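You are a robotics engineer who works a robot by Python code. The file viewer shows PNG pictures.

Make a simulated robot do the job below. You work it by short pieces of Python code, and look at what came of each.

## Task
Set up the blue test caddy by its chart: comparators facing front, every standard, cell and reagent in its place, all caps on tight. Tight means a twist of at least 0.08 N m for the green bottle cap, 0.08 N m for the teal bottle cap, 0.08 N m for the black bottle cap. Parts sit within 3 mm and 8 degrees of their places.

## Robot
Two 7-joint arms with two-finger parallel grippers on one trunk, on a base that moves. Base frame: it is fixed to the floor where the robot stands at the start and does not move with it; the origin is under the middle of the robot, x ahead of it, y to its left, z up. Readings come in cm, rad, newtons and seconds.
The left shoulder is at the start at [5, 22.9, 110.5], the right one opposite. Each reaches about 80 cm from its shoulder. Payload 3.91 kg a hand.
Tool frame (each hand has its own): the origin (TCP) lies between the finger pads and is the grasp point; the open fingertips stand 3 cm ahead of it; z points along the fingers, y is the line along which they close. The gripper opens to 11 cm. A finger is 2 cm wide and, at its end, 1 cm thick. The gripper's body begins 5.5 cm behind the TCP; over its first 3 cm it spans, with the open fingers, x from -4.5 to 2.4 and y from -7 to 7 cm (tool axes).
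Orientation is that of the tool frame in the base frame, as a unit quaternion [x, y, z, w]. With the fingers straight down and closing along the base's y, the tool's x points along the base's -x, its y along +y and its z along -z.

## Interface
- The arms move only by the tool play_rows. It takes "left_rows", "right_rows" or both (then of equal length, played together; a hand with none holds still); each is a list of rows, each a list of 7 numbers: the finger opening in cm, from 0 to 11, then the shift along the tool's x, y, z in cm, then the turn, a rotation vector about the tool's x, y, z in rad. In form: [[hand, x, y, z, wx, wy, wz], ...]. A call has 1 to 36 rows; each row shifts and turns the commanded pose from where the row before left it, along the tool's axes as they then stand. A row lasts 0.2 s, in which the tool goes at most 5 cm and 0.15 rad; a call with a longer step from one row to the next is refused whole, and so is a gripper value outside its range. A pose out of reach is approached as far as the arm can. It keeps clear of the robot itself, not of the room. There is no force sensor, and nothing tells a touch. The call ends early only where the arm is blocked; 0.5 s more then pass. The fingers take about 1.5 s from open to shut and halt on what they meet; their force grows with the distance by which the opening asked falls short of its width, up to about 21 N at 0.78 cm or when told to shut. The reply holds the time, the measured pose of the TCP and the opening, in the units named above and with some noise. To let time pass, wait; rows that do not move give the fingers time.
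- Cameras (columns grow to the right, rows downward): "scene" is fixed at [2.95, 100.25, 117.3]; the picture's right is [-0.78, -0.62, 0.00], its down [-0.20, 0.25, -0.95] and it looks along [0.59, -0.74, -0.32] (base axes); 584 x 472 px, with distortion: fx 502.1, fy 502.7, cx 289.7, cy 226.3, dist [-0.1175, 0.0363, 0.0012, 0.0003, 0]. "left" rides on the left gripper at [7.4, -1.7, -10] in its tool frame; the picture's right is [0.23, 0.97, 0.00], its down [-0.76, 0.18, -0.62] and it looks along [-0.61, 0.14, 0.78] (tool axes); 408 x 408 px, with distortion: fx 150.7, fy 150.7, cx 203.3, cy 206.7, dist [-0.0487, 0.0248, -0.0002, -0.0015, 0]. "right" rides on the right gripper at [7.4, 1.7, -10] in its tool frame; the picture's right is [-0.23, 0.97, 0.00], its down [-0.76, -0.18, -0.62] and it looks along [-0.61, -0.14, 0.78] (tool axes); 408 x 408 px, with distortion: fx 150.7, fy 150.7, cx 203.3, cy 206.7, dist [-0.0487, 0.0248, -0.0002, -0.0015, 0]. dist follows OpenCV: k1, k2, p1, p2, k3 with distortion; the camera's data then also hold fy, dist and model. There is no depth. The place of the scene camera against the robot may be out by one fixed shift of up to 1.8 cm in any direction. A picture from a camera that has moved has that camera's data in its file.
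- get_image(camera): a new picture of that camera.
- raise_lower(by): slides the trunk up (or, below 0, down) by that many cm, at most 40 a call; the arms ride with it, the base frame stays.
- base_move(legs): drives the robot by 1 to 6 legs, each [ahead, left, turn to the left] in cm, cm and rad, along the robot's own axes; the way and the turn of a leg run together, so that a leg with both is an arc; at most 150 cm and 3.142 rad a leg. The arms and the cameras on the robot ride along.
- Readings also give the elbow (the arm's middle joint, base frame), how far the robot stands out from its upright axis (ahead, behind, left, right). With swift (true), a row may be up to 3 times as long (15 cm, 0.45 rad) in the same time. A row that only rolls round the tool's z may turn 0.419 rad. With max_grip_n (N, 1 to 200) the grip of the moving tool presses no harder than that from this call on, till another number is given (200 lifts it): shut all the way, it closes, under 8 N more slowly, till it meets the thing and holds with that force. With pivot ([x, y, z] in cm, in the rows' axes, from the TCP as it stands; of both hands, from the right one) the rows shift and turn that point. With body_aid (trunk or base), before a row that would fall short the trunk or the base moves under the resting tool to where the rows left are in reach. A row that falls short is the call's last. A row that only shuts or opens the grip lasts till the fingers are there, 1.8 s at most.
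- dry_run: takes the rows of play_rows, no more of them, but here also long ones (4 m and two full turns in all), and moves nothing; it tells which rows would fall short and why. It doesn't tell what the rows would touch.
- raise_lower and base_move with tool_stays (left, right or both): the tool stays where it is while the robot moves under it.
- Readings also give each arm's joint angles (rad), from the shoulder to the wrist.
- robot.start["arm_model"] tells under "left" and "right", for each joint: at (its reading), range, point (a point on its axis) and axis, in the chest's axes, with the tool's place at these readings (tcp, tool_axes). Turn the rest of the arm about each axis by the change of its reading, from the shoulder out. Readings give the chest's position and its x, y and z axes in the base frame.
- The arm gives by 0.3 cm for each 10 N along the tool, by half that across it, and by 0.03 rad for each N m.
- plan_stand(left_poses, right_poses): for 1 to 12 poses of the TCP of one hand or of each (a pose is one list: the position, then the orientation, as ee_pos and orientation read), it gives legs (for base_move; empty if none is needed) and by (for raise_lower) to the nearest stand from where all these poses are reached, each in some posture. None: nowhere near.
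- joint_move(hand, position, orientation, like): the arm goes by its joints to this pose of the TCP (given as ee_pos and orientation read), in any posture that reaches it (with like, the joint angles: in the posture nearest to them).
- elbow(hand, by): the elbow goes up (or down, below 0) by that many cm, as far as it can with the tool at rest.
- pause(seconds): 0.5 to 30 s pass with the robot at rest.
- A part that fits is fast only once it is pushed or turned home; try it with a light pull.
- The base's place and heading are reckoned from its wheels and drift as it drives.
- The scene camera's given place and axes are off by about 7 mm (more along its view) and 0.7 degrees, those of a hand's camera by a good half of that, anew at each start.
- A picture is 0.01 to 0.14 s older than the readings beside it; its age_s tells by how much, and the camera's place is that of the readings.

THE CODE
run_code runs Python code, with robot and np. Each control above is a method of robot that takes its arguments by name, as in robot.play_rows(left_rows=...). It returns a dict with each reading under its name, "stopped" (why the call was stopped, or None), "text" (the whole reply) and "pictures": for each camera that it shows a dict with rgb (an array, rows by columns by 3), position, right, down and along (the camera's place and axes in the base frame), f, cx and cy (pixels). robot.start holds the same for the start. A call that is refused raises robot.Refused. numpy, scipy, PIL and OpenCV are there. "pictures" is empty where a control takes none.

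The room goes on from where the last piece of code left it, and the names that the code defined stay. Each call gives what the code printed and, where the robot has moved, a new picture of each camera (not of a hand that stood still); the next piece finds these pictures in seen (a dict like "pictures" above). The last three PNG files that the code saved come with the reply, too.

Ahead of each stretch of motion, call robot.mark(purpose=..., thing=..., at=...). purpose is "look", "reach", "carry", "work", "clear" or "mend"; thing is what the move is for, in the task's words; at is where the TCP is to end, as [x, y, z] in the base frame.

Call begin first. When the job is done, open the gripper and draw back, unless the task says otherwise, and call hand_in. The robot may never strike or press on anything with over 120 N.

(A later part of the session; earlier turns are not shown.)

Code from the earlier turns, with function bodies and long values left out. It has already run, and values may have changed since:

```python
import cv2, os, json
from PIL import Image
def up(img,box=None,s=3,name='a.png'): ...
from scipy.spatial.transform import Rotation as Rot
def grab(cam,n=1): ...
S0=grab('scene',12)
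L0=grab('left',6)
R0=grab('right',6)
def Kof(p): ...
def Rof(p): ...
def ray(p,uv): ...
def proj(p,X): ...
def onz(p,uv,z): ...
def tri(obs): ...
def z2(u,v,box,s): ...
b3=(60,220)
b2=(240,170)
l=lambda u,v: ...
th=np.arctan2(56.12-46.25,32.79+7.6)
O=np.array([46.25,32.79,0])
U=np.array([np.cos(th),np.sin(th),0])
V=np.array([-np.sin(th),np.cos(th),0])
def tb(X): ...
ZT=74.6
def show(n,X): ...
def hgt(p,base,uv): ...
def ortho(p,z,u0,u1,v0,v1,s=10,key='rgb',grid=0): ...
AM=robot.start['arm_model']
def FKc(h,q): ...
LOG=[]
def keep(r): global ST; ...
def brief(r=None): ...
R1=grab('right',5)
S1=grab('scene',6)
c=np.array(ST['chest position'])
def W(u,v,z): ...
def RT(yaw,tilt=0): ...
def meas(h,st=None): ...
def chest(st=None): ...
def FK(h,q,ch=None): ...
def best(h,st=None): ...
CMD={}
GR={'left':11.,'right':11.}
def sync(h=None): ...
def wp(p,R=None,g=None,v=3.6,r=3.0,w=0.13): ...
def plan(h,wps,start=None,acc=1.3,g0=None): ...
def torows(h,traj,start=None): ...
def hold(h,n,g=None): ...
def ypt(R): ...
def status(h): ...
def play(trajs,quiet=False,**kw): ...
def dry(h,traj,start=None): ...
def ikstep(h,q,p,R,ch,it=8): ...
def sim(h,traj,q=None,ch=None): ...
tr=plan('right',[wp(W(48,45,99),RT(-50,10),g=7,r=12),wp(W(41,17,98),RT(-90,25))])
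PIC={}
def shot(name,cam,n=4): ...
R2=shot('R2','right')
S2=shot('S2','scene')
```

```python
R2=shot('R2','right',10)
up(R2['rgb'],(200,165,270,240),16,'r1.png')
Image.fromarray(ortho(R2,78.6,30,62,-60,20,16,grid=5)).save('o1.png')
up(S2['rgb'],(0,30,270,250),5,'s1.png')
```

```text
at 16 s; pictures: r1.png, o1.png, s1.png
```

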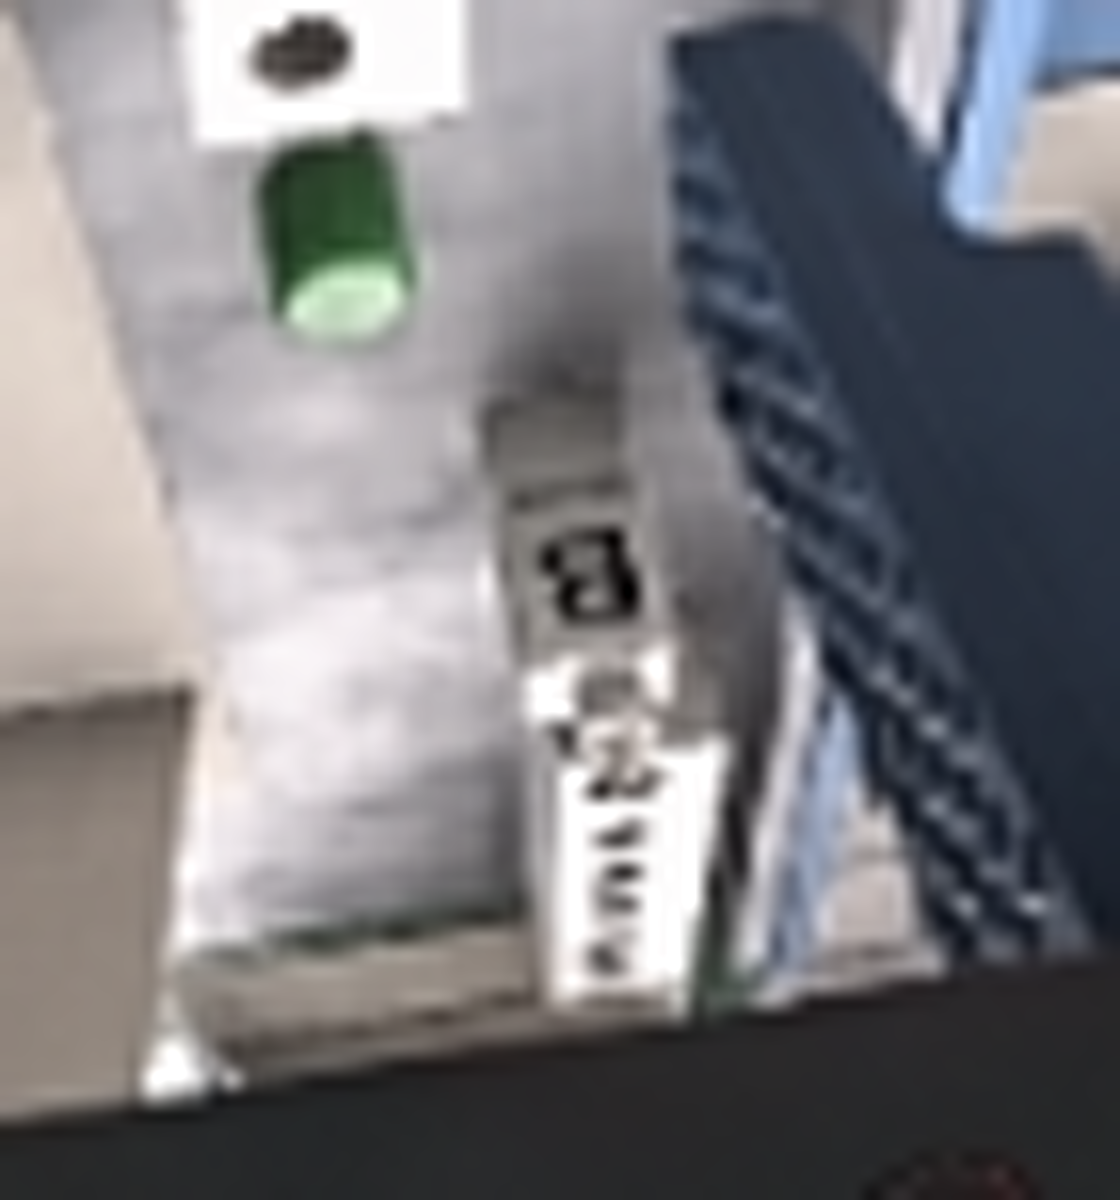

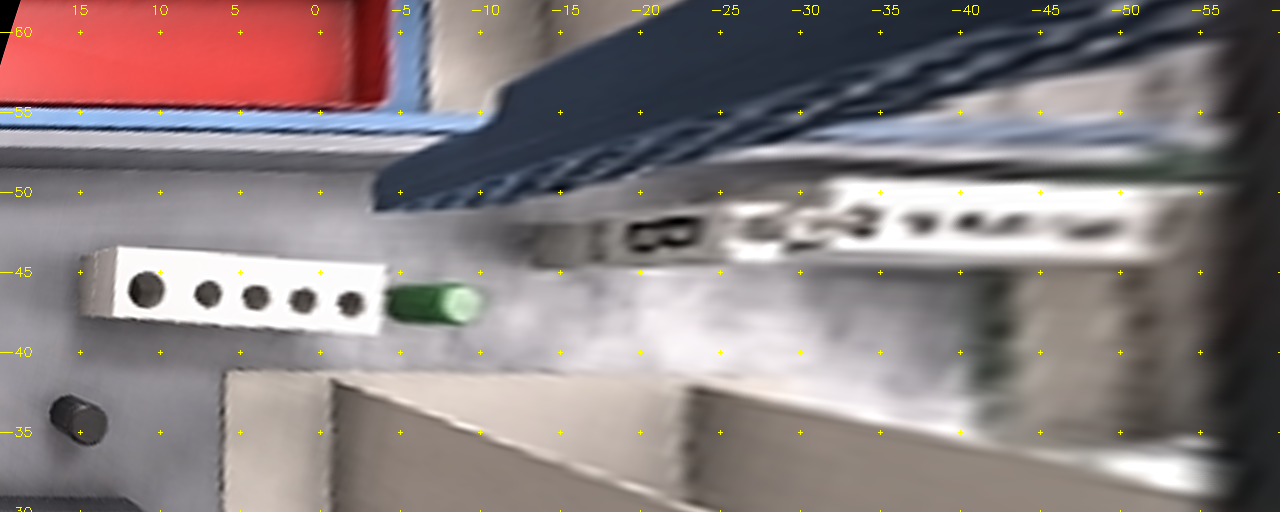

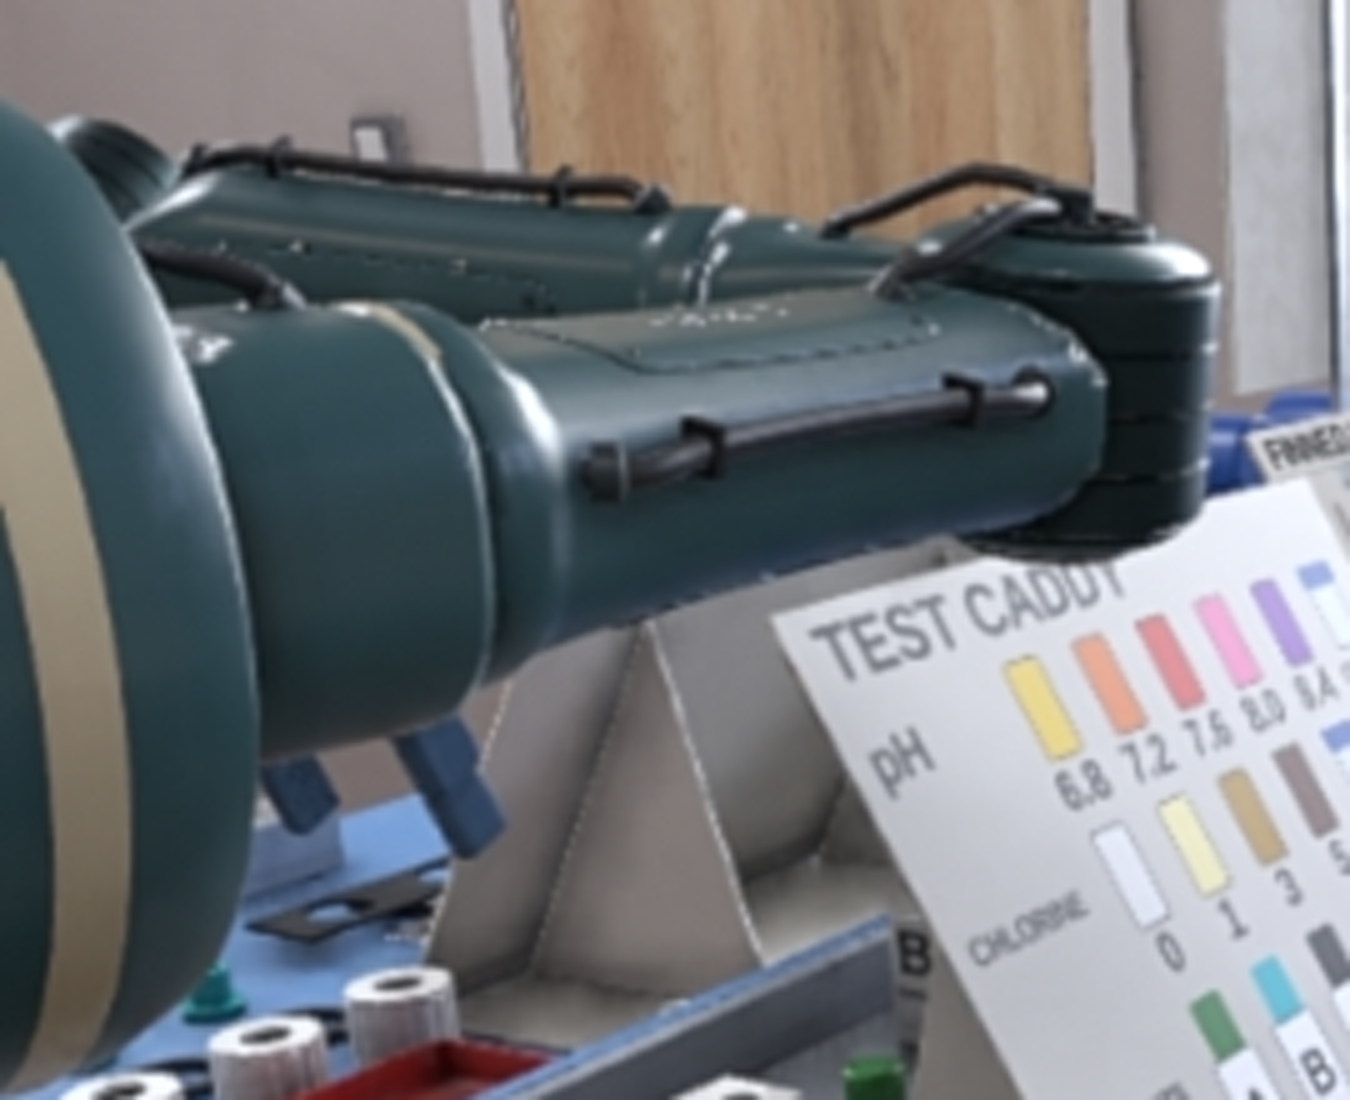

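```python
for nm,p,cam,st in [('R0',R0,'right',robot.start),('L0',L0,'left',robot.start),('R1',R1,'right',LOG[0]),('S0',S0,'scene',robot.start),('S1',S1,'scene',LOG[0])]:
    p['cam']=cam;p['st']={k:v for k,v in st.items() if k!='pictures'};PIC[nm]=p
NOM={}
for h in ('left','right'):
    ts=[];Rs=[]
    for p in PIC.values():
        if p['cam']==h:
            pm,Rm=meas(h,p['st']);ts.append(Rm.T@(p['position']-pm));Rs.append(Rm.T@Rof(p));print(h,ts[-1],Rs[-1].T.round(3).ravel())
    NOM[h]=(np.mean(ts,0),Rot.from_matrix(Rs).mean().as_matrix())
def camtool(p,HE=None):
    t,R=(HE or NOM)[p['cam']];q=dict(p);q['position']=t;q['right'],q['down'],q['along']=R.T;return q
def zoom(p,box,s,name,segs=(),pts=(),gamma=1.0,ret=False,ticks=True):
    im=p['f32'] if 'f32' in p else p['rgb'].astype(np.float32)
    x0,y0,x1,y1=[int(b) for b in box]
    pad=200;im=cv2.copyMakeBorder(im,pad,pad,pad,pad,cv2.BORDER_CONSTANT)
    im=cv2.resize(im[y0+pad:y1+pad,x0+pad:x1+pad],None,fx=s,fy=s,interpolation=cv2.INTER_CUBIC)
    im=np.ascontiguousarray((255*(np.clip(im,0,255)/255)**gamma).astype(np.uint8))
    f=lambda uv:((np.array(uv).reshape(-1,2)-[x0,y0]+.5)*s-.5)
    for sg in segs:
        col=(255,0,0)
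        if isinstance(sg,tuple): sg,col=sg
        cv2.polylines(im,[np.round(np.clip(f(proj(p,sg)),-1e4,1e4)*16).astype(np.int32)],False,col,1,cv2.LINE_AA,4)
    for X in pts:
        cv2.drawMarker(im,tuple(int(round(a)) for a in f(proj(p,X))[0]),(255,255,0),cv2.MARKER_CROSS,9,1)
    if ticks:
        stp=10 if s>=6 else 20
        for x in range(-(-x0//stp)*stp,x1,stp):
            X=int(f([x,0])[0,0]);cv2.line(im,(X,0),(X,7),(0,255,0),1);cv2.putText(im,str(x),(X-12,19),0,0.38,(0,255,0),1)
        for y in range(-(-y0//stp)*stp,y1,stp):
            Y=int(f([0,y])[0,1]);cv2.line(im,(0,Y),(7,Y),(0,255,0),1);cv2.putText(im,str(y),(9,Y+4),0,0.38,(0,255,0),1)
    if name: Image.fromarray(im).save(name)
    if ret or not name: return im
def line(a,b,n=12): return np.linspace(a,b,n)
def fingers(g):
    out=[]
    for s in (-1,1):
        y0=s*g/2;y1=s*(g/2+1)
        out.append(np.array([[1,y0,3],[1,y1,3],[-1,y1,3],[-1,y0,3],[1,y0,3]]))
        for x,y in ((1,y0),(-1,y0),(1,y1)): out.append(line([x,y,3],[x,y,-4]))
    return out
zoom(camtool(R2),(120,155,305,255),7,'a.png',fingers(7.0),gamma=.7)
zoom(camtool(R1),(90,150,345,255),5,'b.png',fingers(11),gamma=.7)
zoom(camtool(L0),(80,150,335,255),5,'c.png',fingers(11),gamma=.7)
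```

```text
left [  7.43  -1.82 -10.12] [ 0.23  0.97  0.   -0.76  0.18 -0.62 -0.61  0.14  0.78]
right [  7.41   1.68 -10.02] [-0.23  0.97 -0.   -0.76 -0.18 -0.62 -0.61 -0.14  0.78]
right [ 7.18  1.78 -9.95] [-0.23  0.97 -0.   -0.76 -0.18 -0.62 -0.61 -0.14  0.78]
right [ 7.28  1.78 -9.99] [-0.22  0.97 -0.   -0.76 -0.18 -0.62 -0.61 -0.14  0.78]
at 16 s; pictures: a.png, b.png, c.png
```

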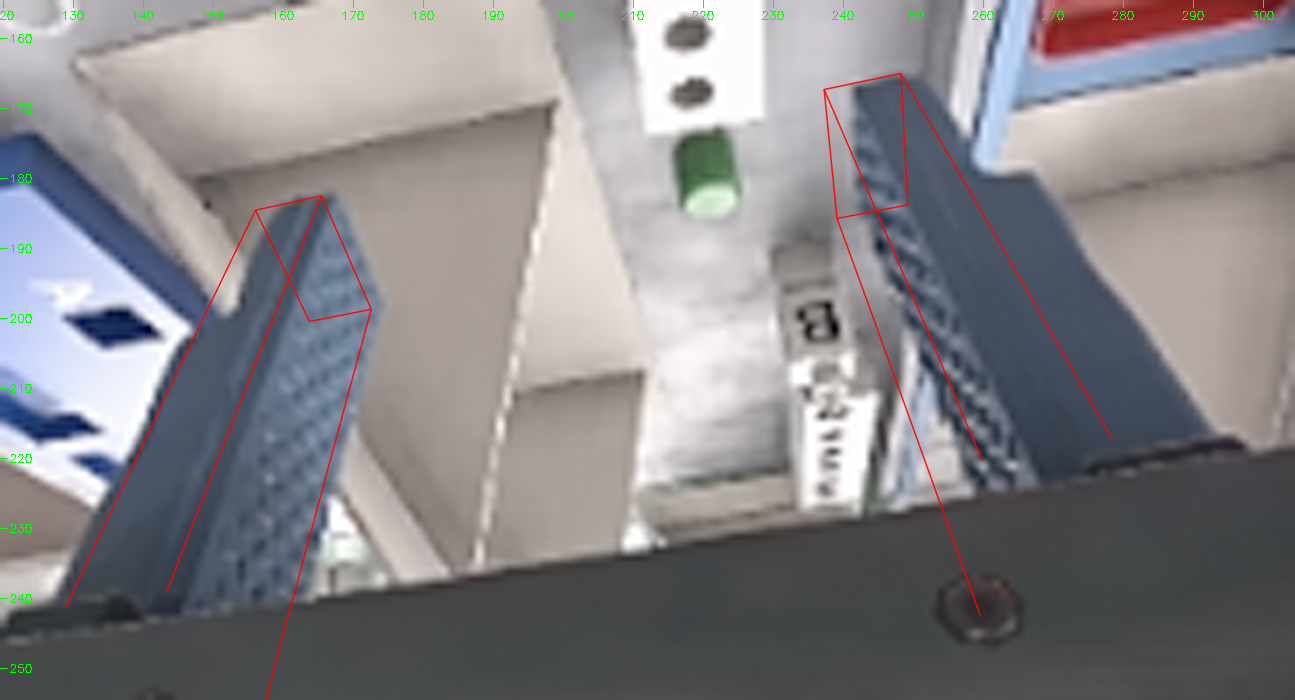

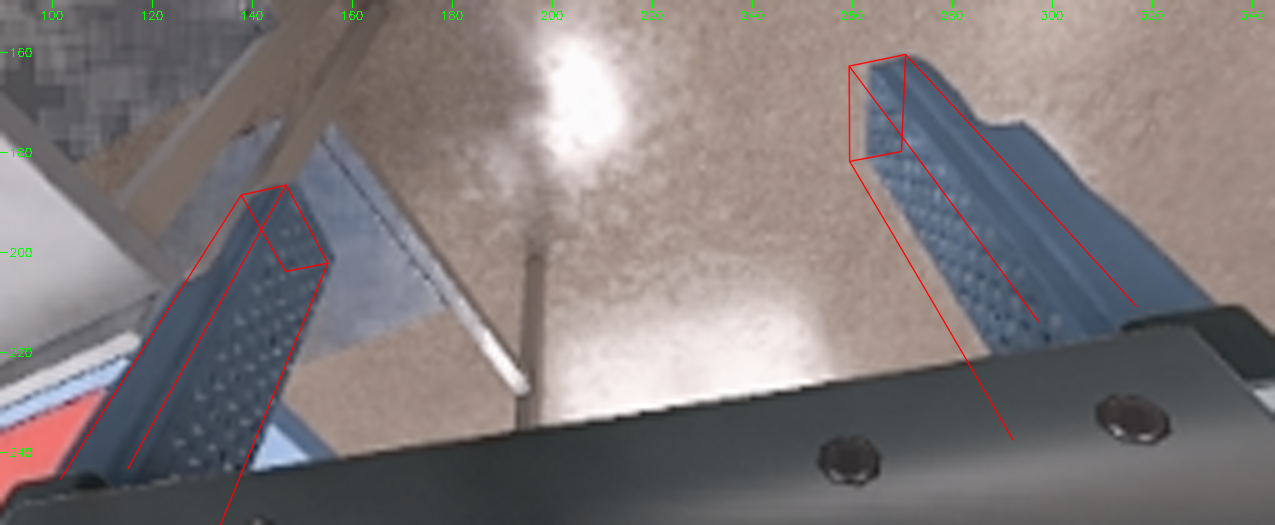

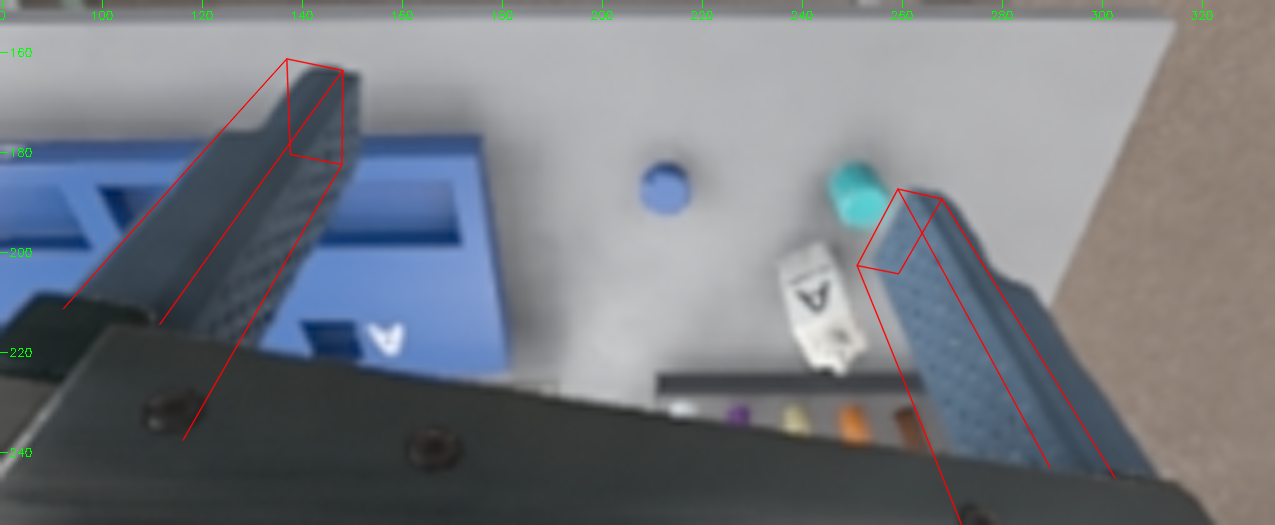

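```python
L1=shot('L1','left',2)
for a,b in ((L0,R0),(L1,R1)):
    print(Rof(a).T@(b['position']-a['position']),1000*Rot.from_matrix(Rof(a).T@Rof(b)).as_rotvec())
zoom(R2,(60,110,240,230),8,'a.png')
zoom(R2,(185,80,345,220),8,'b.png')
zoom(S1,(80,205,230,325),9,'c.png')
```

```text
[-28.08 -10.04  -5.26] [  -0.02 -283.94  361.27]
[-28.11 -10.12  -5.31] [   1.6  -285.02  359.36]
at 16 s; pictures: a.png, b.png, c.png
```

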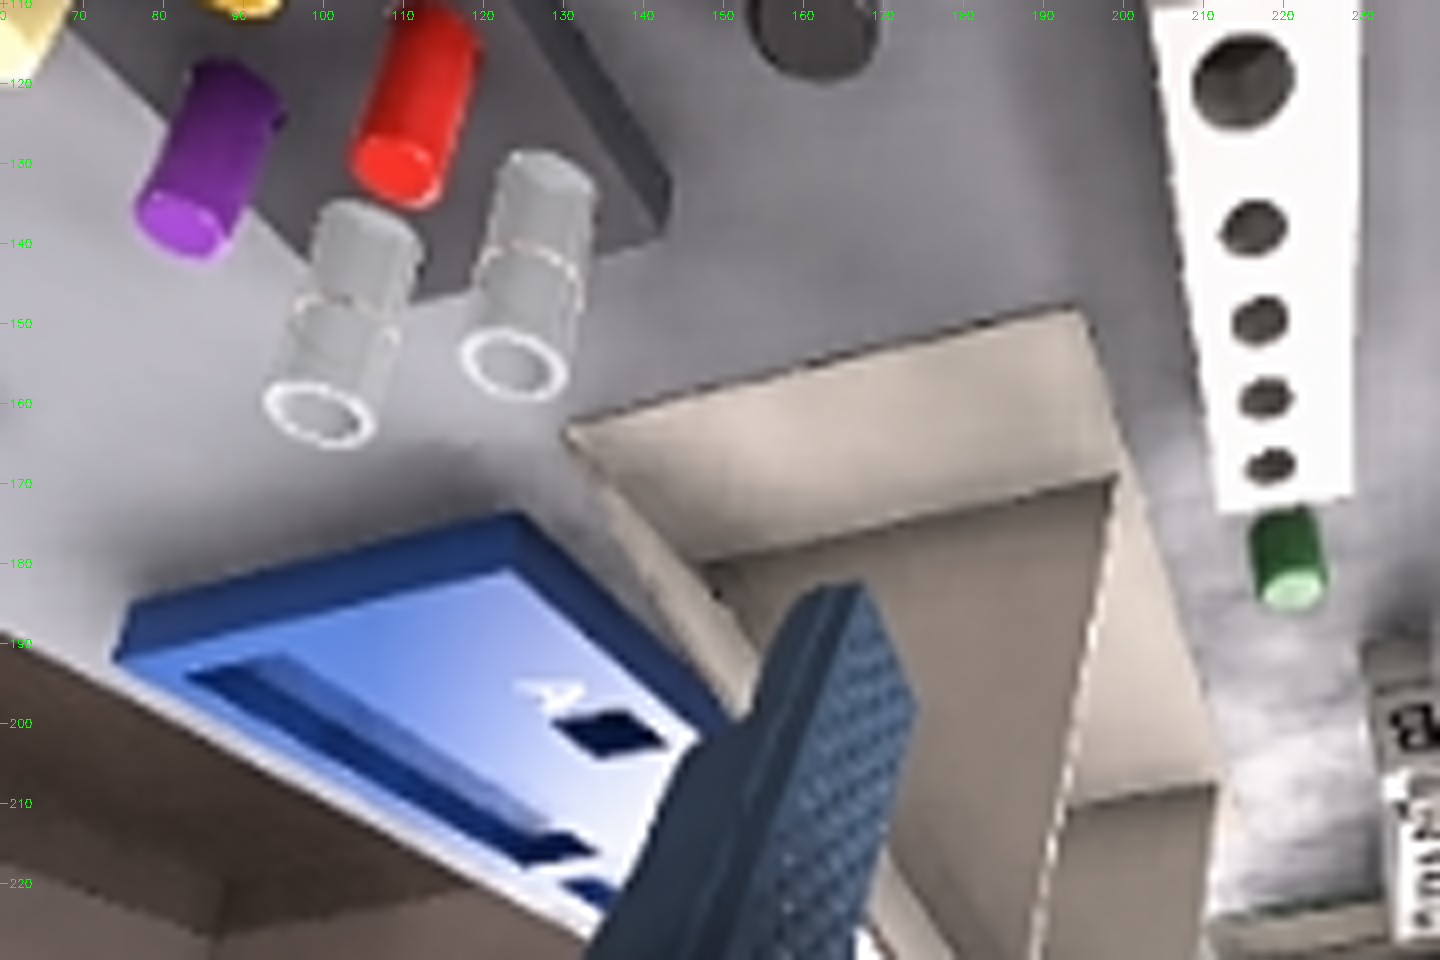

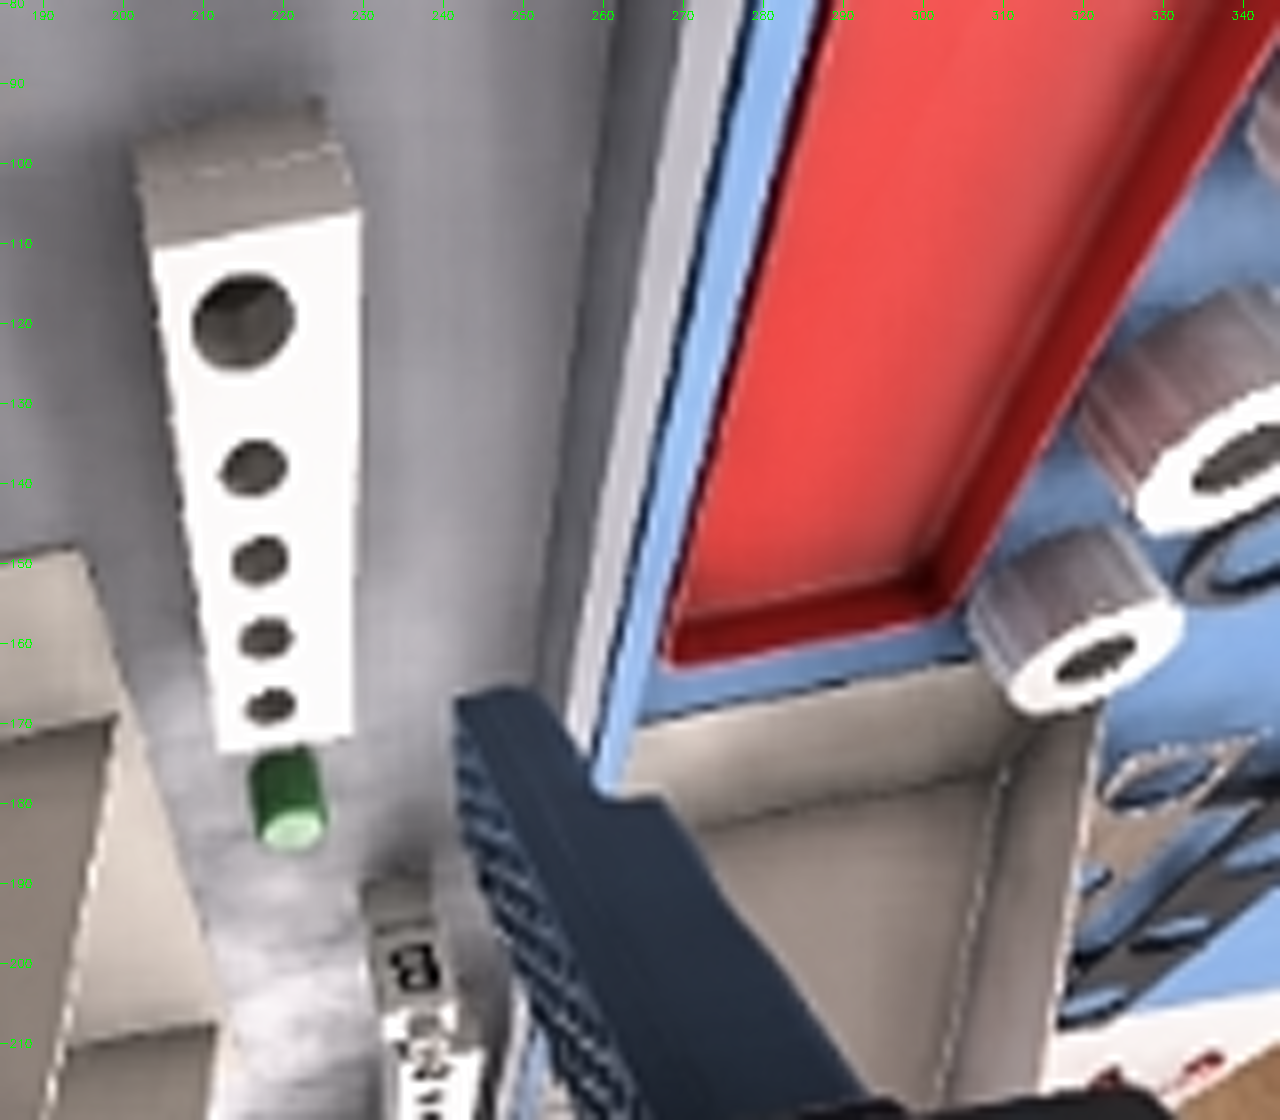

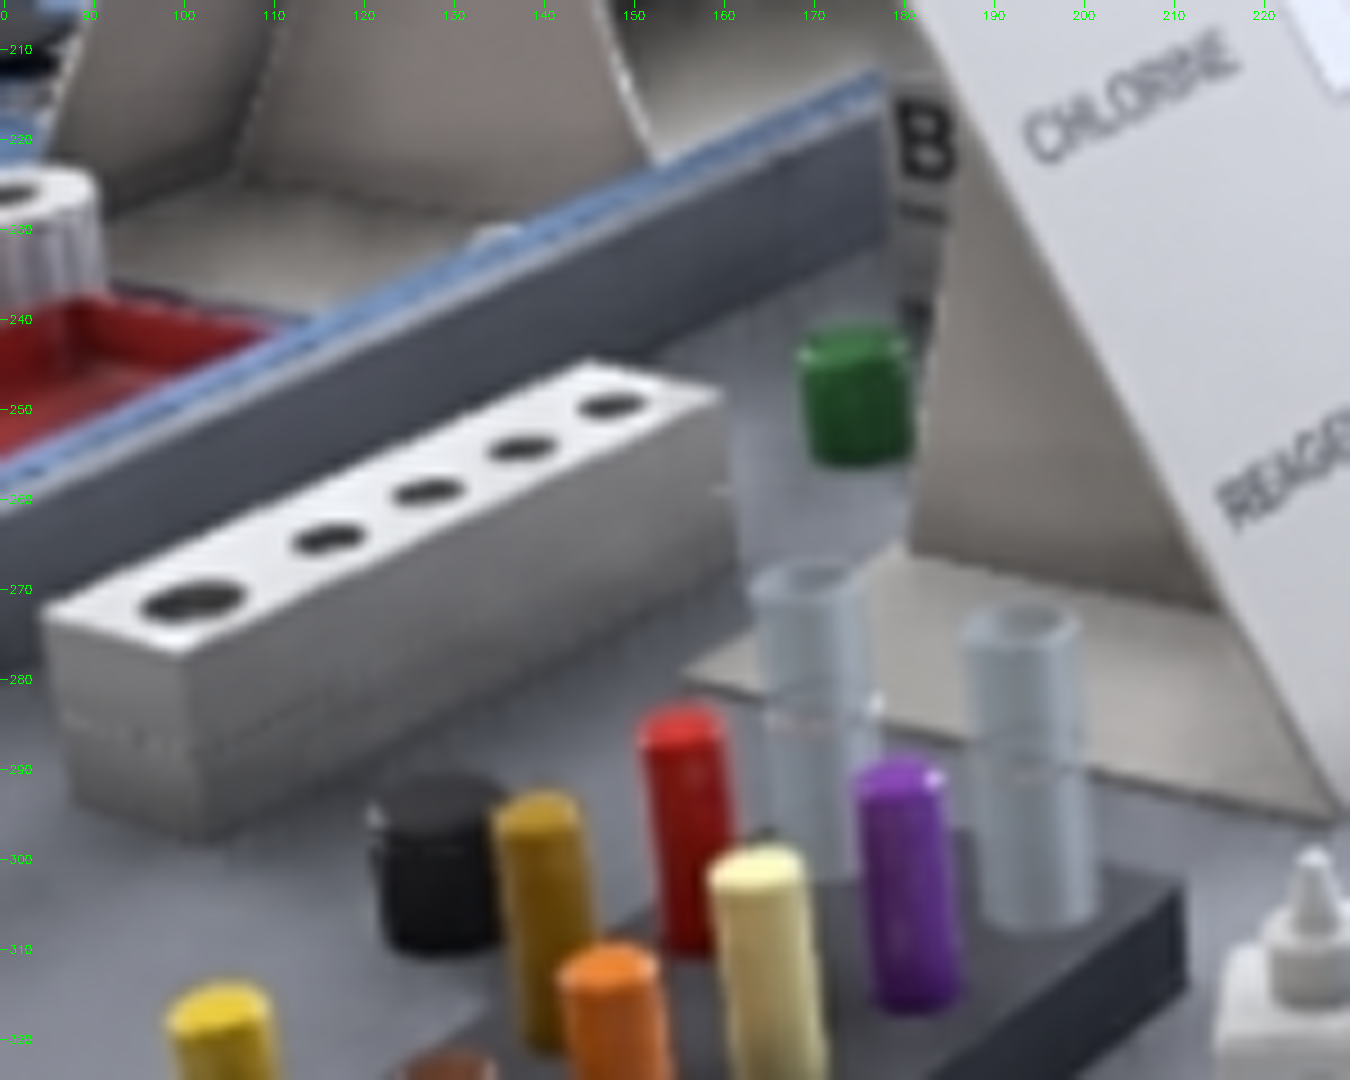

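```python
zoom(R2,(0,45,175,175),8,'a.png')
a=zoom(R1,(0,125,70,250),8,None);b=zoom(R0,(310,160,408,255),8,None)
Image.fromarray(np.hstack([a,np.pad(b,((0,a.shape[0]-b.shape[0]),(0,0),(0,0)))])).save('b.png')
a=zoom(L0,(130,150,320,245),7,None);b=zoom(L0,(0,165,190,245),7,None)
Image.fromarray(np.vstack([a,b])).save('c.png')
```

```text
at 16 s; pictures: a.png, b.png, c.png
```

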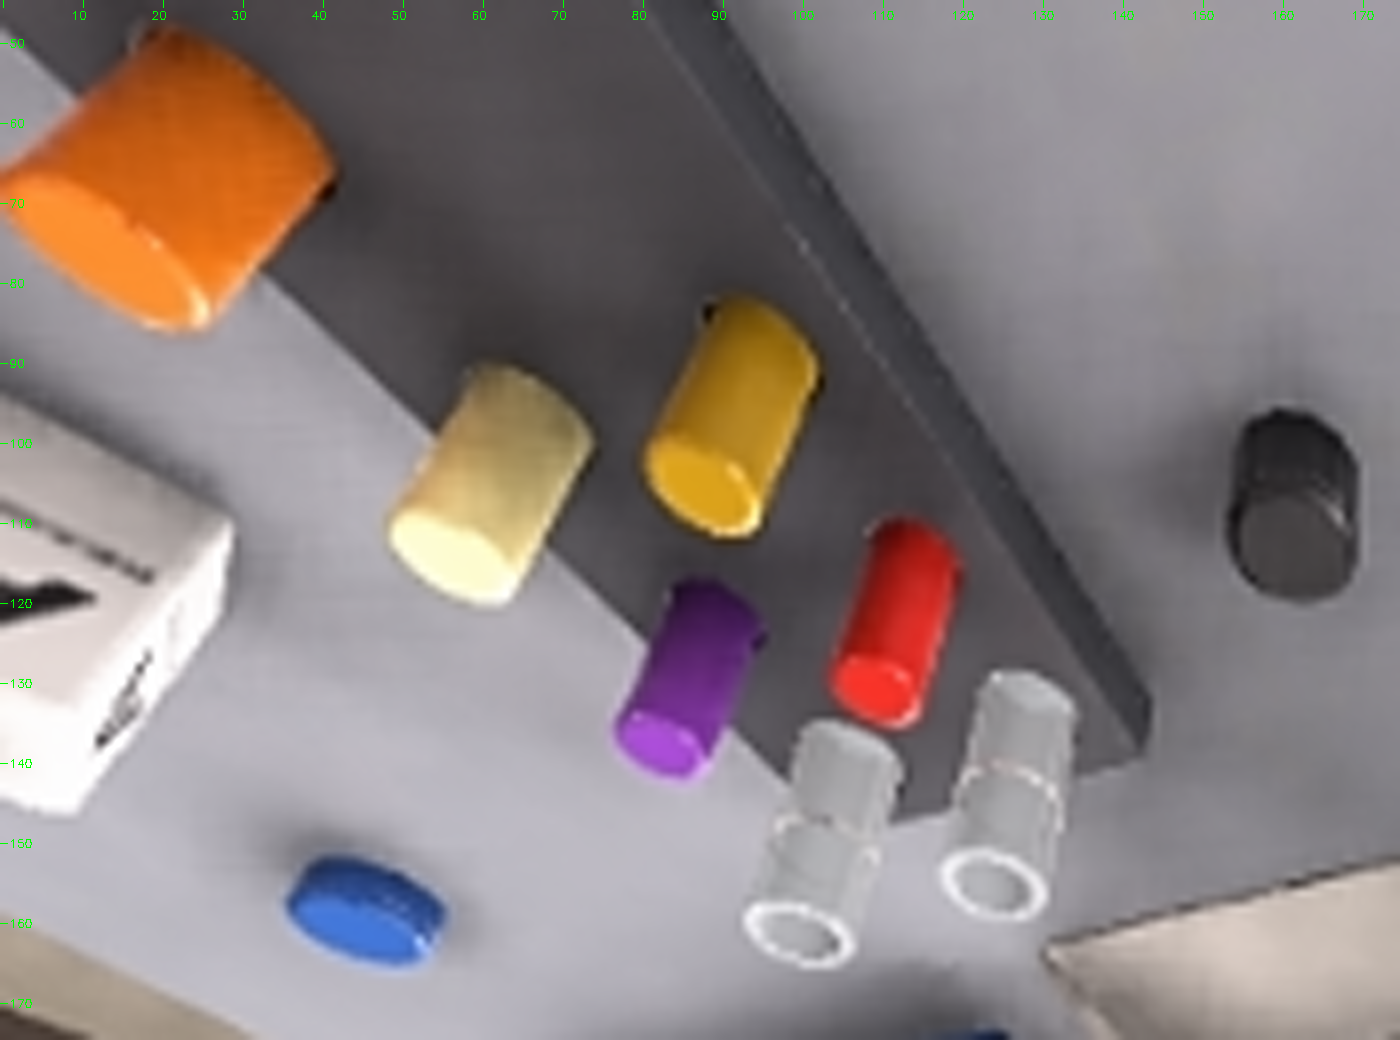

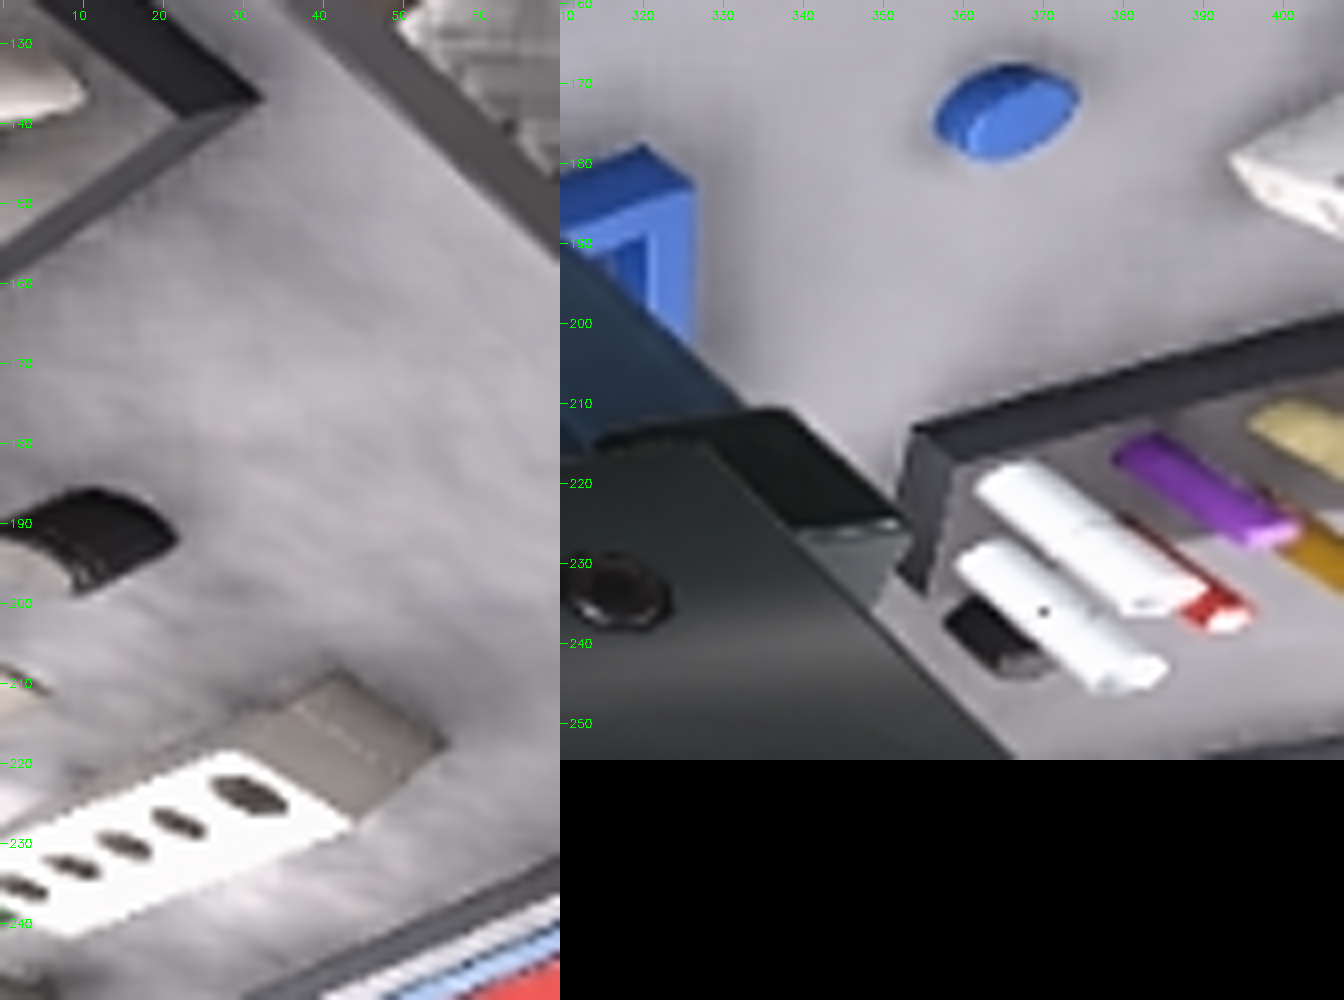

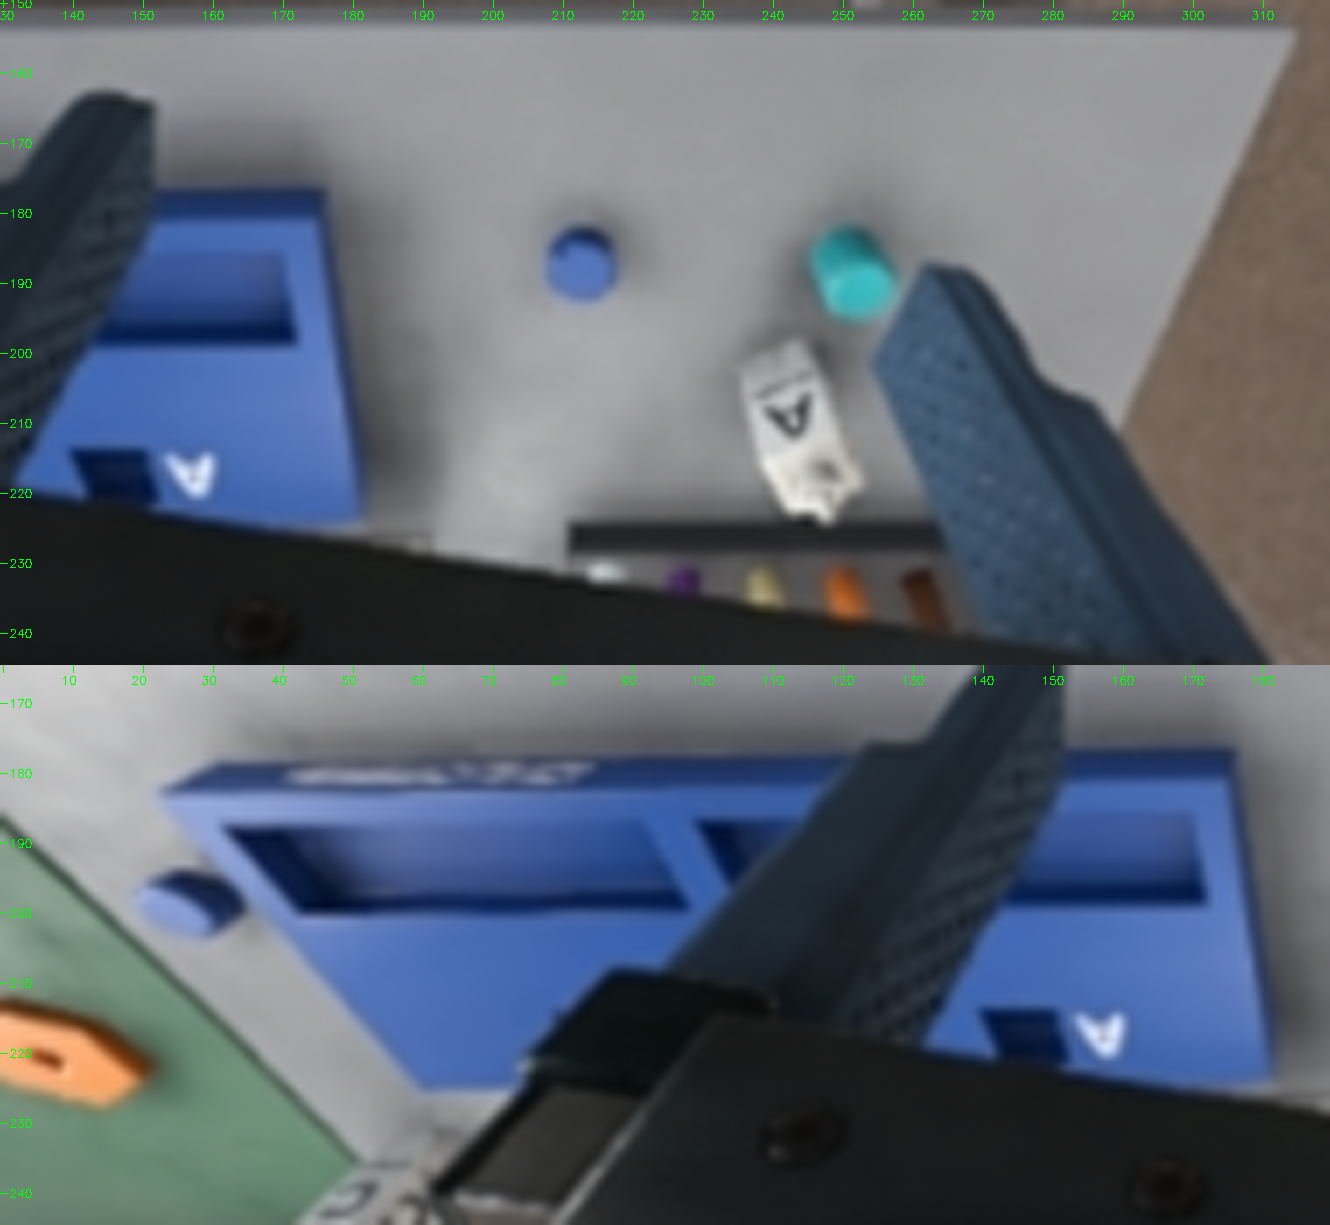

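```python
PAR={};BLK={}
def par(n,v,s=None,force=False):
    if n in PAR and not force: return
    v=np.atleast_1d(np.array(v,float));PAR[n]=dict(v=v.copy(),m=v.copy(),s=np.ones(len(v))*(50. if s is None else np.array(s,float)))
class Acc:
    def __init__(s,over=None): s.used=set();s.over=over or {}
    def __call__(s,n):
        s.used.add(n);v=s.over.get(n);v=PAR[n]['v'] if v is None else v
        return v[0] if len(v)==1 else v
G=Acc()
def rv(r): return cv2.Rodrigues(np.array(r,float))[0]
def Rz(a): c,s=np.cos(a),np.sin(a);return np.array([[c,-s,0],[s,c,0],[0,0,1.]])
NOM['right']=(np.array([7.4,1.7,-10.]),NOM['right'][1]);NOM['left']=(np.array([7.4,-1.7,-10.]),NOM['left'][1])
for h in ('left','right'): par('he_'+h,np.zeros(6),[.3]*3+[.007]*3)
par('scene',np.zeros(6),[1.]*3+[.012]*3)
par('stand0',[46.25,32.79,th],[3,3,.05]);par('stand1',[46.25,32.79,th],[1.5,1.5,.015])
STAND='stand1'
def reg(name,stand=None):
    p=PIC[name];p['name']=name;p['stand']=stand or STAND
    if p['cam']!='scene':
        p['tool']=best(p['cam'],p['st']);par('n_'+name,np.zeros(6),[.05]*3+[.001]*3,force=True)
for n in ('R0','L0','S0','S1','S2'): reg(n,'stand0')
for n in ('R1','R2','L1'): reg(n,'stand1')
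def HE(h,P=G):
    e=P('he_'+h);return NOM[h][0]+e[:3],NOM[h][1]@rv(e[3:])
def toolT(name,P=G):
    p=PIC[name];s=P(p['stand']);n=P('n_'+name);Q=Rz(-s[2]);t,R=p['tool']
    return Q@(t-[s[0],s[1],0])+n[:3],rv(n[3:])@Q@R
def cam(name,P=G,frame='table',img=False):
    p=PIC[name]
    if p['cam']=='scene':
        s=P('stand0');Q=Rz(-s[2]);e=P('scene');t=Q@(S0['position']+e[:3]-[s[0],s[1],0]);R=Q@RS0@rv(e[3:])
    else:
        t,R=HE(p['cam'],P)
        if frame=='table':
            tt,Rt=toolT(name,P);t=tt+Rt@t;R=Rt@R
    q={k:p[k] for k in ('f','fy','cx','cy','dist','cam')};q['position']=t;q['right'],q['down'],q['along']=R.T;q['R']=R
    if img: q['rgb']=p['rgb'];q['f32']=p['f32']
    return q
RS0=Rof(S0)
_Rof=Rof
def Rof(p): return p['R'] if 'R' in p else _Rof(p)
def C(name,frame='table'): return cam(name,G,frame,True)
def obs(name,key,fn,uv,s=.4,frame='table'):
    uv=np.array(uv,float);BLK[name+':'+key]=lambda P:((proj(cam(name,P,frame),fn(P))-uv)/s).ravel()
def solve(keys=None,free=None,it=8,verbose=True,c=2.0):
    keys=list(BLK) if keys is None else keys
    deps={}
    for k in keys:
        A=Acc();BLK[k](A);deps[k]=[n for n in A.used if free is None or n in free]
    names=sorted(set(n for d in deps.values() for n in d));off={};N=0
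    for n in names: off[n]=N;N+=len(PAR[n]['v'])
    for i in range(it):
        H=np.zeros((N,N));g=np.zeros(N)
        for n in names:
            q=PAR[n];ix=np.arange(len(q['v']))+off[n];H[ix,ix]+=1/q['s']**2;g[ix]+=(q['v']-q['m'])/q['s']**2
        for k in keys:
            if not deps[k]: continue
            r=BLK[k](Acc());J=[];ix=[]
            for n in deps[k]:
                for j in range(len(PAR[n]['v'])):
                    v=PAR[n]['v'].copy();v[j]+=1e-5;J.append((BLK[k](Acc({n:v}))-r)/1e-5);ix.append(off[n]+j)
            J=np.array(J).T;w=1/(1+(r/c)**2) if i>1 else 1/np.sqrt(1+(r/c)**2)
            H[np.ix_(ix,ix)]+=J.T@(J*w[:,None]);g[ix]+=J.T@(w*r)
        d=-np.linalg.solve(H,g)
        for n in names: PAR[n]['v']=PAR[n]['v']+d[off[n]:off[n]+len(PAR[n]['v'])]
        if i>2 and np.abs(d).max()<1e-3: break
    sd=np.sqrt(np.diag(np.linalg.inv(H)))
    for n in names: PAR[n]['sd']=sd[off[n]:off[n]+len(PAR[n]['v'])]
    if verbose:
        rs={k:np.sqrt(np.mean(BLK[k](G)**2)) for k in keys}
        print('rms',np.sqrt(np.mean(np.array(list(rs.values()))**2)).round(2),'worst',[(k,round(float(rs[k]),1)) for k in sorted(rs,key=lambda k:-rs[k])[:8]])
def pp(*ns):
    for n in ns: print(f'{n:12s}',np.array2string(PAR[n]['v'],precision=3),'+-',np.array2string(PAR[n].get('sd',np.zeros(1)),precision=3))
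# model
par('zt',74.6);par('cad',[16.4,43.,2.5]);par('slot',[1.8,6.2,-2.1,-22.3,-24.6,-41.5]);par('pock',[13.4,-11.5,-21.7,-31.9,3.2])
par('rack',[19.2,28.,10.2,34.1,2.2])
ZC=lambda P:P('zt')+P('cad')[2]
LM={'cFLt':lambda P:[0,0,ZC(P)],'cFLb':lambda P:[0,0,P('zt')],'cBLt':lambda P:[P('cad')[0],0,ZC(P)],'cBLb':lambda P:[P('cad')[0],0,P('zt')],
'cFRt':lambda P:[0,-P('cad')[1],ZC(P)],'cFRb':lambda P:[0,-P('cad')[1],P('zt')],'cBRt':lambda P:[P('cad')[0],-P('cad')[1],ZC(P)],
'pA':lambda P:[P('pock')[0],P('pock')[1],ZC(P)],'pB':lambda P:[P('pock')[0],P('pock')[2],ZC(P)],'pC':lambda P:[P('pock')[0],P('pock')[3],ZC(P)]}
for i,a in enumerate('FB'):
    for j in range(4): LM[f's{a}{j}']=lambda P,i=i,j=j:[P('slot')[i],P('slot')[2+j],ZC(P)]
    for j,b in enumerate('RL'):
        LM[f'r{a}{b}t']=lambda P,i=i,j=j:[P('rack')[i],P('rack')[2+j],P('zt')+P('rack')[4]]
        LM[f'r{a}{b}b']=lambda P,i=i,j=j:[P('rack')[i],P('rack')[2+j],P('zt')]
def pick(name,box,s,d,sig=.4):
    for k,(u,v) in d.items():
        uv=z2(u,v,box,s)
        if k not in LM:
            par(k,onz(cam(name),uv,79.));LM[k]=lambda P,k=k:P(k)
        obs(name,k,LM[k],uv,sig)
pick('S1',(80,205),9,dict(purple=(899,776),red=(682,724),cellF=(1023,623),cellR=(808,578),clh0=(193,602),clh1=(328,539),clh2=(428,492),clh3=(522,448),clh4=(611,405),green=(852,346),clNF=(180,652),clNR=(43,612),clFF=(723,394),clFR=(590,359),black=(436,802),chBL=(682,677),rFRt=(1184,884),rFRb=(1188,985),amber=(537,813),pale=(757,866),orange=(607,965),Atip=(1314,850)))
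pick('S0',b3,5,dict(blue1=(1162,533),teal=(1001,671),cBLt=(968,302),cBLb=(970,364),rFLt=(277,781),rFLb=(288,848),rBLt=(49,701),rBLb=(62,765)),.5)
pick('S0',b2,8,dict(cFLt=(765,1010),cFLb=(762,1113),cFRt=(1213,452),pA=(423,738),pB=(571,608),pC=(695,497),sB0=(547,935),sB1=(822,643),sF1=(980,665),sB2=(850,613),sB3=(1017,438),sF3=(1155,453)),.5)
pick('R2',(60,110),8,dict(purple=(182,225),red=(397,172),cellF=(319,414),cellR=(514,364),cFLt=(113,660),cFLb=(130,604),cBLt=(510,569),cBLb=(517,512),chBL=(1078,311),pA=(609,733),clh0=(1243,82),clh1=(1253,228),clh2=(1260,320),clh3=(1266,398),clh4=(1271,466),green=(1294,589),rBRt=(666,236),sF0=(185,677)))
pick('R2',(185,80),8,dict(clNF=(153,249),clNR=(361,209),clFF=(219,752),clFR=(353,734)))
pick('R2',(0,45),8,dict(orange=(106,253),pale=(453,558),amber=(703,489),black=(1293,545),blue1=(362,926)),.5)
pick('R1',(0,125),8,dict(rBLb=(263,99),rBLt=(188,120),clh0=(250,795),clh1=(179,823),clh2=(125,846),clh3=(72,867),clh4=(22,888),clNF=(231,750),clNR=(351,822)),.5)
pick('R0',(310,160),8,{k:(u-560,v) for k,(u,v) in dict(blue1=(1022,124),cFLt=(695,187),cFLb=(644,145),sF0=(649,232),rFRb=(915,428),rFRt=(953,465),rBRt=(927,595),purple=(1270,533),red=(1228,621),cellF=(1160,602),cellR=(1128,677)).items()},.6)
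pick('R0',(0,0),3,dict(cFRt=(558,695)),.8)
pick('L0',(130,150),7,dict(blue1=(582,271),teal=(862,290),cFLb=(325,188),cFLt=(322,218),cBLt=(364,519),sF0=(283,251),sB0=(298,343),rFRb=(569,521),rFRt=(569,552),Atip=(828,519)),.5)
pick('L0',(0,165),7,{k:(u,v-665) for k,(u,v) in dict(cFRt=(160,792),cFRb=(216,763),cBRt=(422,1089),sF3=(220,824),sB3=(300,914),sF2=(640,819),sB2=(689,910),sF1=(694,818)).items()},.5)
# fingertips (inner face corners)
par('ftip',[.93,2.97,0.],[.08,.08,.05])
def fobs(name,box,s,d):
    g=PIC[name]['st'][PIC[name]['cam']+'_finger_gap']
    for (sx,sy),(u,v) in d.items():
        obs(name,f'f{sx}{sy}',lambda P,sx=sx,sy=sy:[sx*P('ftip')[0],sy*(g/2+P('ftip')[2]),P('ftip')[1]],z2(u,v,box,s),.5,'tool')
fobs('R2',(120,155),7,{(1,-1):(334,194),(-1,-1):(382,300),(1,1):(854,87),(-1,1):(861,205)})
fobs('R1',(90,150),5,{(1,-1):(296,184),(-1,-1):(333,259),(1,1):(869,65),(-1,1):(866,152)})
fobs('L0',(130,150),7,{(1,-1):(154,102),(-1,-1):(156,222),(1,1):(925,262),(-1,1):(871,362)})
solve(it=15)
pp(*[n for n in PAR if not n.startswith('n_')])
```

```text
rms 0.51 worst [('S1:rFRb', 1.8), ('R0:sF0', 1.3), ('R1:clNR', 1.2), ('L0:cFRt', 1.1), ('L0:cFLt', 1.1), ('S0:rFLt', 1.0), ('L0:cFRb', 1.0), ('S1:rFRt', 0.9)]
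he_left      [ 0.043 -0.46  -0.331 -0.003 -0.002  0.009] +- [0.077 0.07  0.12  0.004 0.004 0.003]
he_right     [-0.163 -0.273  0.039  0.     0.003 -0.002] +- [0.071 0.034 0.113 0.003 0.002 0.001]
scene        [ 0.553 -0.006 -0.377 -0.004  0.004  0.013] +- [0.312 0.381 0.253 0.002 0.003 0.002]
stand0       [46.662 32.514  0.232] +- [0.177 0.125 0.003]
stand1       [46.827 31.871  0.236] +- [0.175 0.223 0.003]
zt           [73.995] +- [0.212]
cad          [16.362 41.688  2.634] +- [0.099 0.217 0.06 ]
slot         [  1.466   5.885  -1.55  -21.455 -23.7   -40.387] +- [0.07  0.076 0.081 0.16  0.159 0.224]
pock         [ 13.181 -10.972 -21.116 -31.038   3.2  ] +- [ 0.106  0.153  0.267  0.329 50.   ]
rack         [19.366 28.308 10.159 34.188  2.108] +- [0.114 0.156 0.095 0.169 0.059]
purple       [21.271 16.144 80.614] +- [0.12  0.111 0.191]
red          [26.289 16.09  80.71 ] +- [0.136 0.119 0.194]
cellF        [21.199 12.096 82.067] +- [0.118 0.104 0.188]
cellR        [26.243 12.108 82.092] +- [0.135 0.112 0.192]
clh0         [43.389 11.782 78.351] +- [0.203 0.157 0.237]
clh1         [43.13   7.888 78.35 ] +- [0.206 0.16  0.24 ]
clh2         [42.951  4.85  78.345] +- [0.209 0.164 0.243]
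clh3         [42.775  1.847 78.336] +- [0.212 0.17  0.245]
clh4         [42.631 -1.163 78.325] +- [0.215 0.179 0.248]
green        [ 42.761 -10.539  76.578] +- [0.244 0.241 0.277]
clNF         [41.731 13.874 78.369] +- [0.195 0.153 0.23 ]
clNR         [46.065 13.581 78.357] +- [0.217 0.168 0.244]
clFF         [40.668 -2.909 78.299] +- [0.215 0.189 0.252]
clFR         [45.11  -3.361 78.352] +- [0.243 0.213 0.265]
black        [34.384 14.5   76.702] +- [0.172 0.142 0.225]
chBL         [37.674  2.945 74.02 ] +- [0.194 0.16  0.258]
amber        [26.331 20.128 80.715] +- [0.14  0.134 0.194]
pale         [21.362 20.143 80.699] +- [0.124 0.125 0.189]
orange       [21.393 24.157 80.718] +- [0.128 0.135 0.185]
Atip         [ 9.996 19.784 83.197] +- [0.129 0.152 0.198]
blue1        [ 3.587 10.419 75.133] +- [0.085 0.084 0.211]
teal         [ 3.589 21.609 76.589] +- [0.12  0.156 0.225]
ftip         [0.923 2.977 0.055] +- [0.017 0.075 0.034]
at 16 s; pictures: none, as the robot has not moved
```

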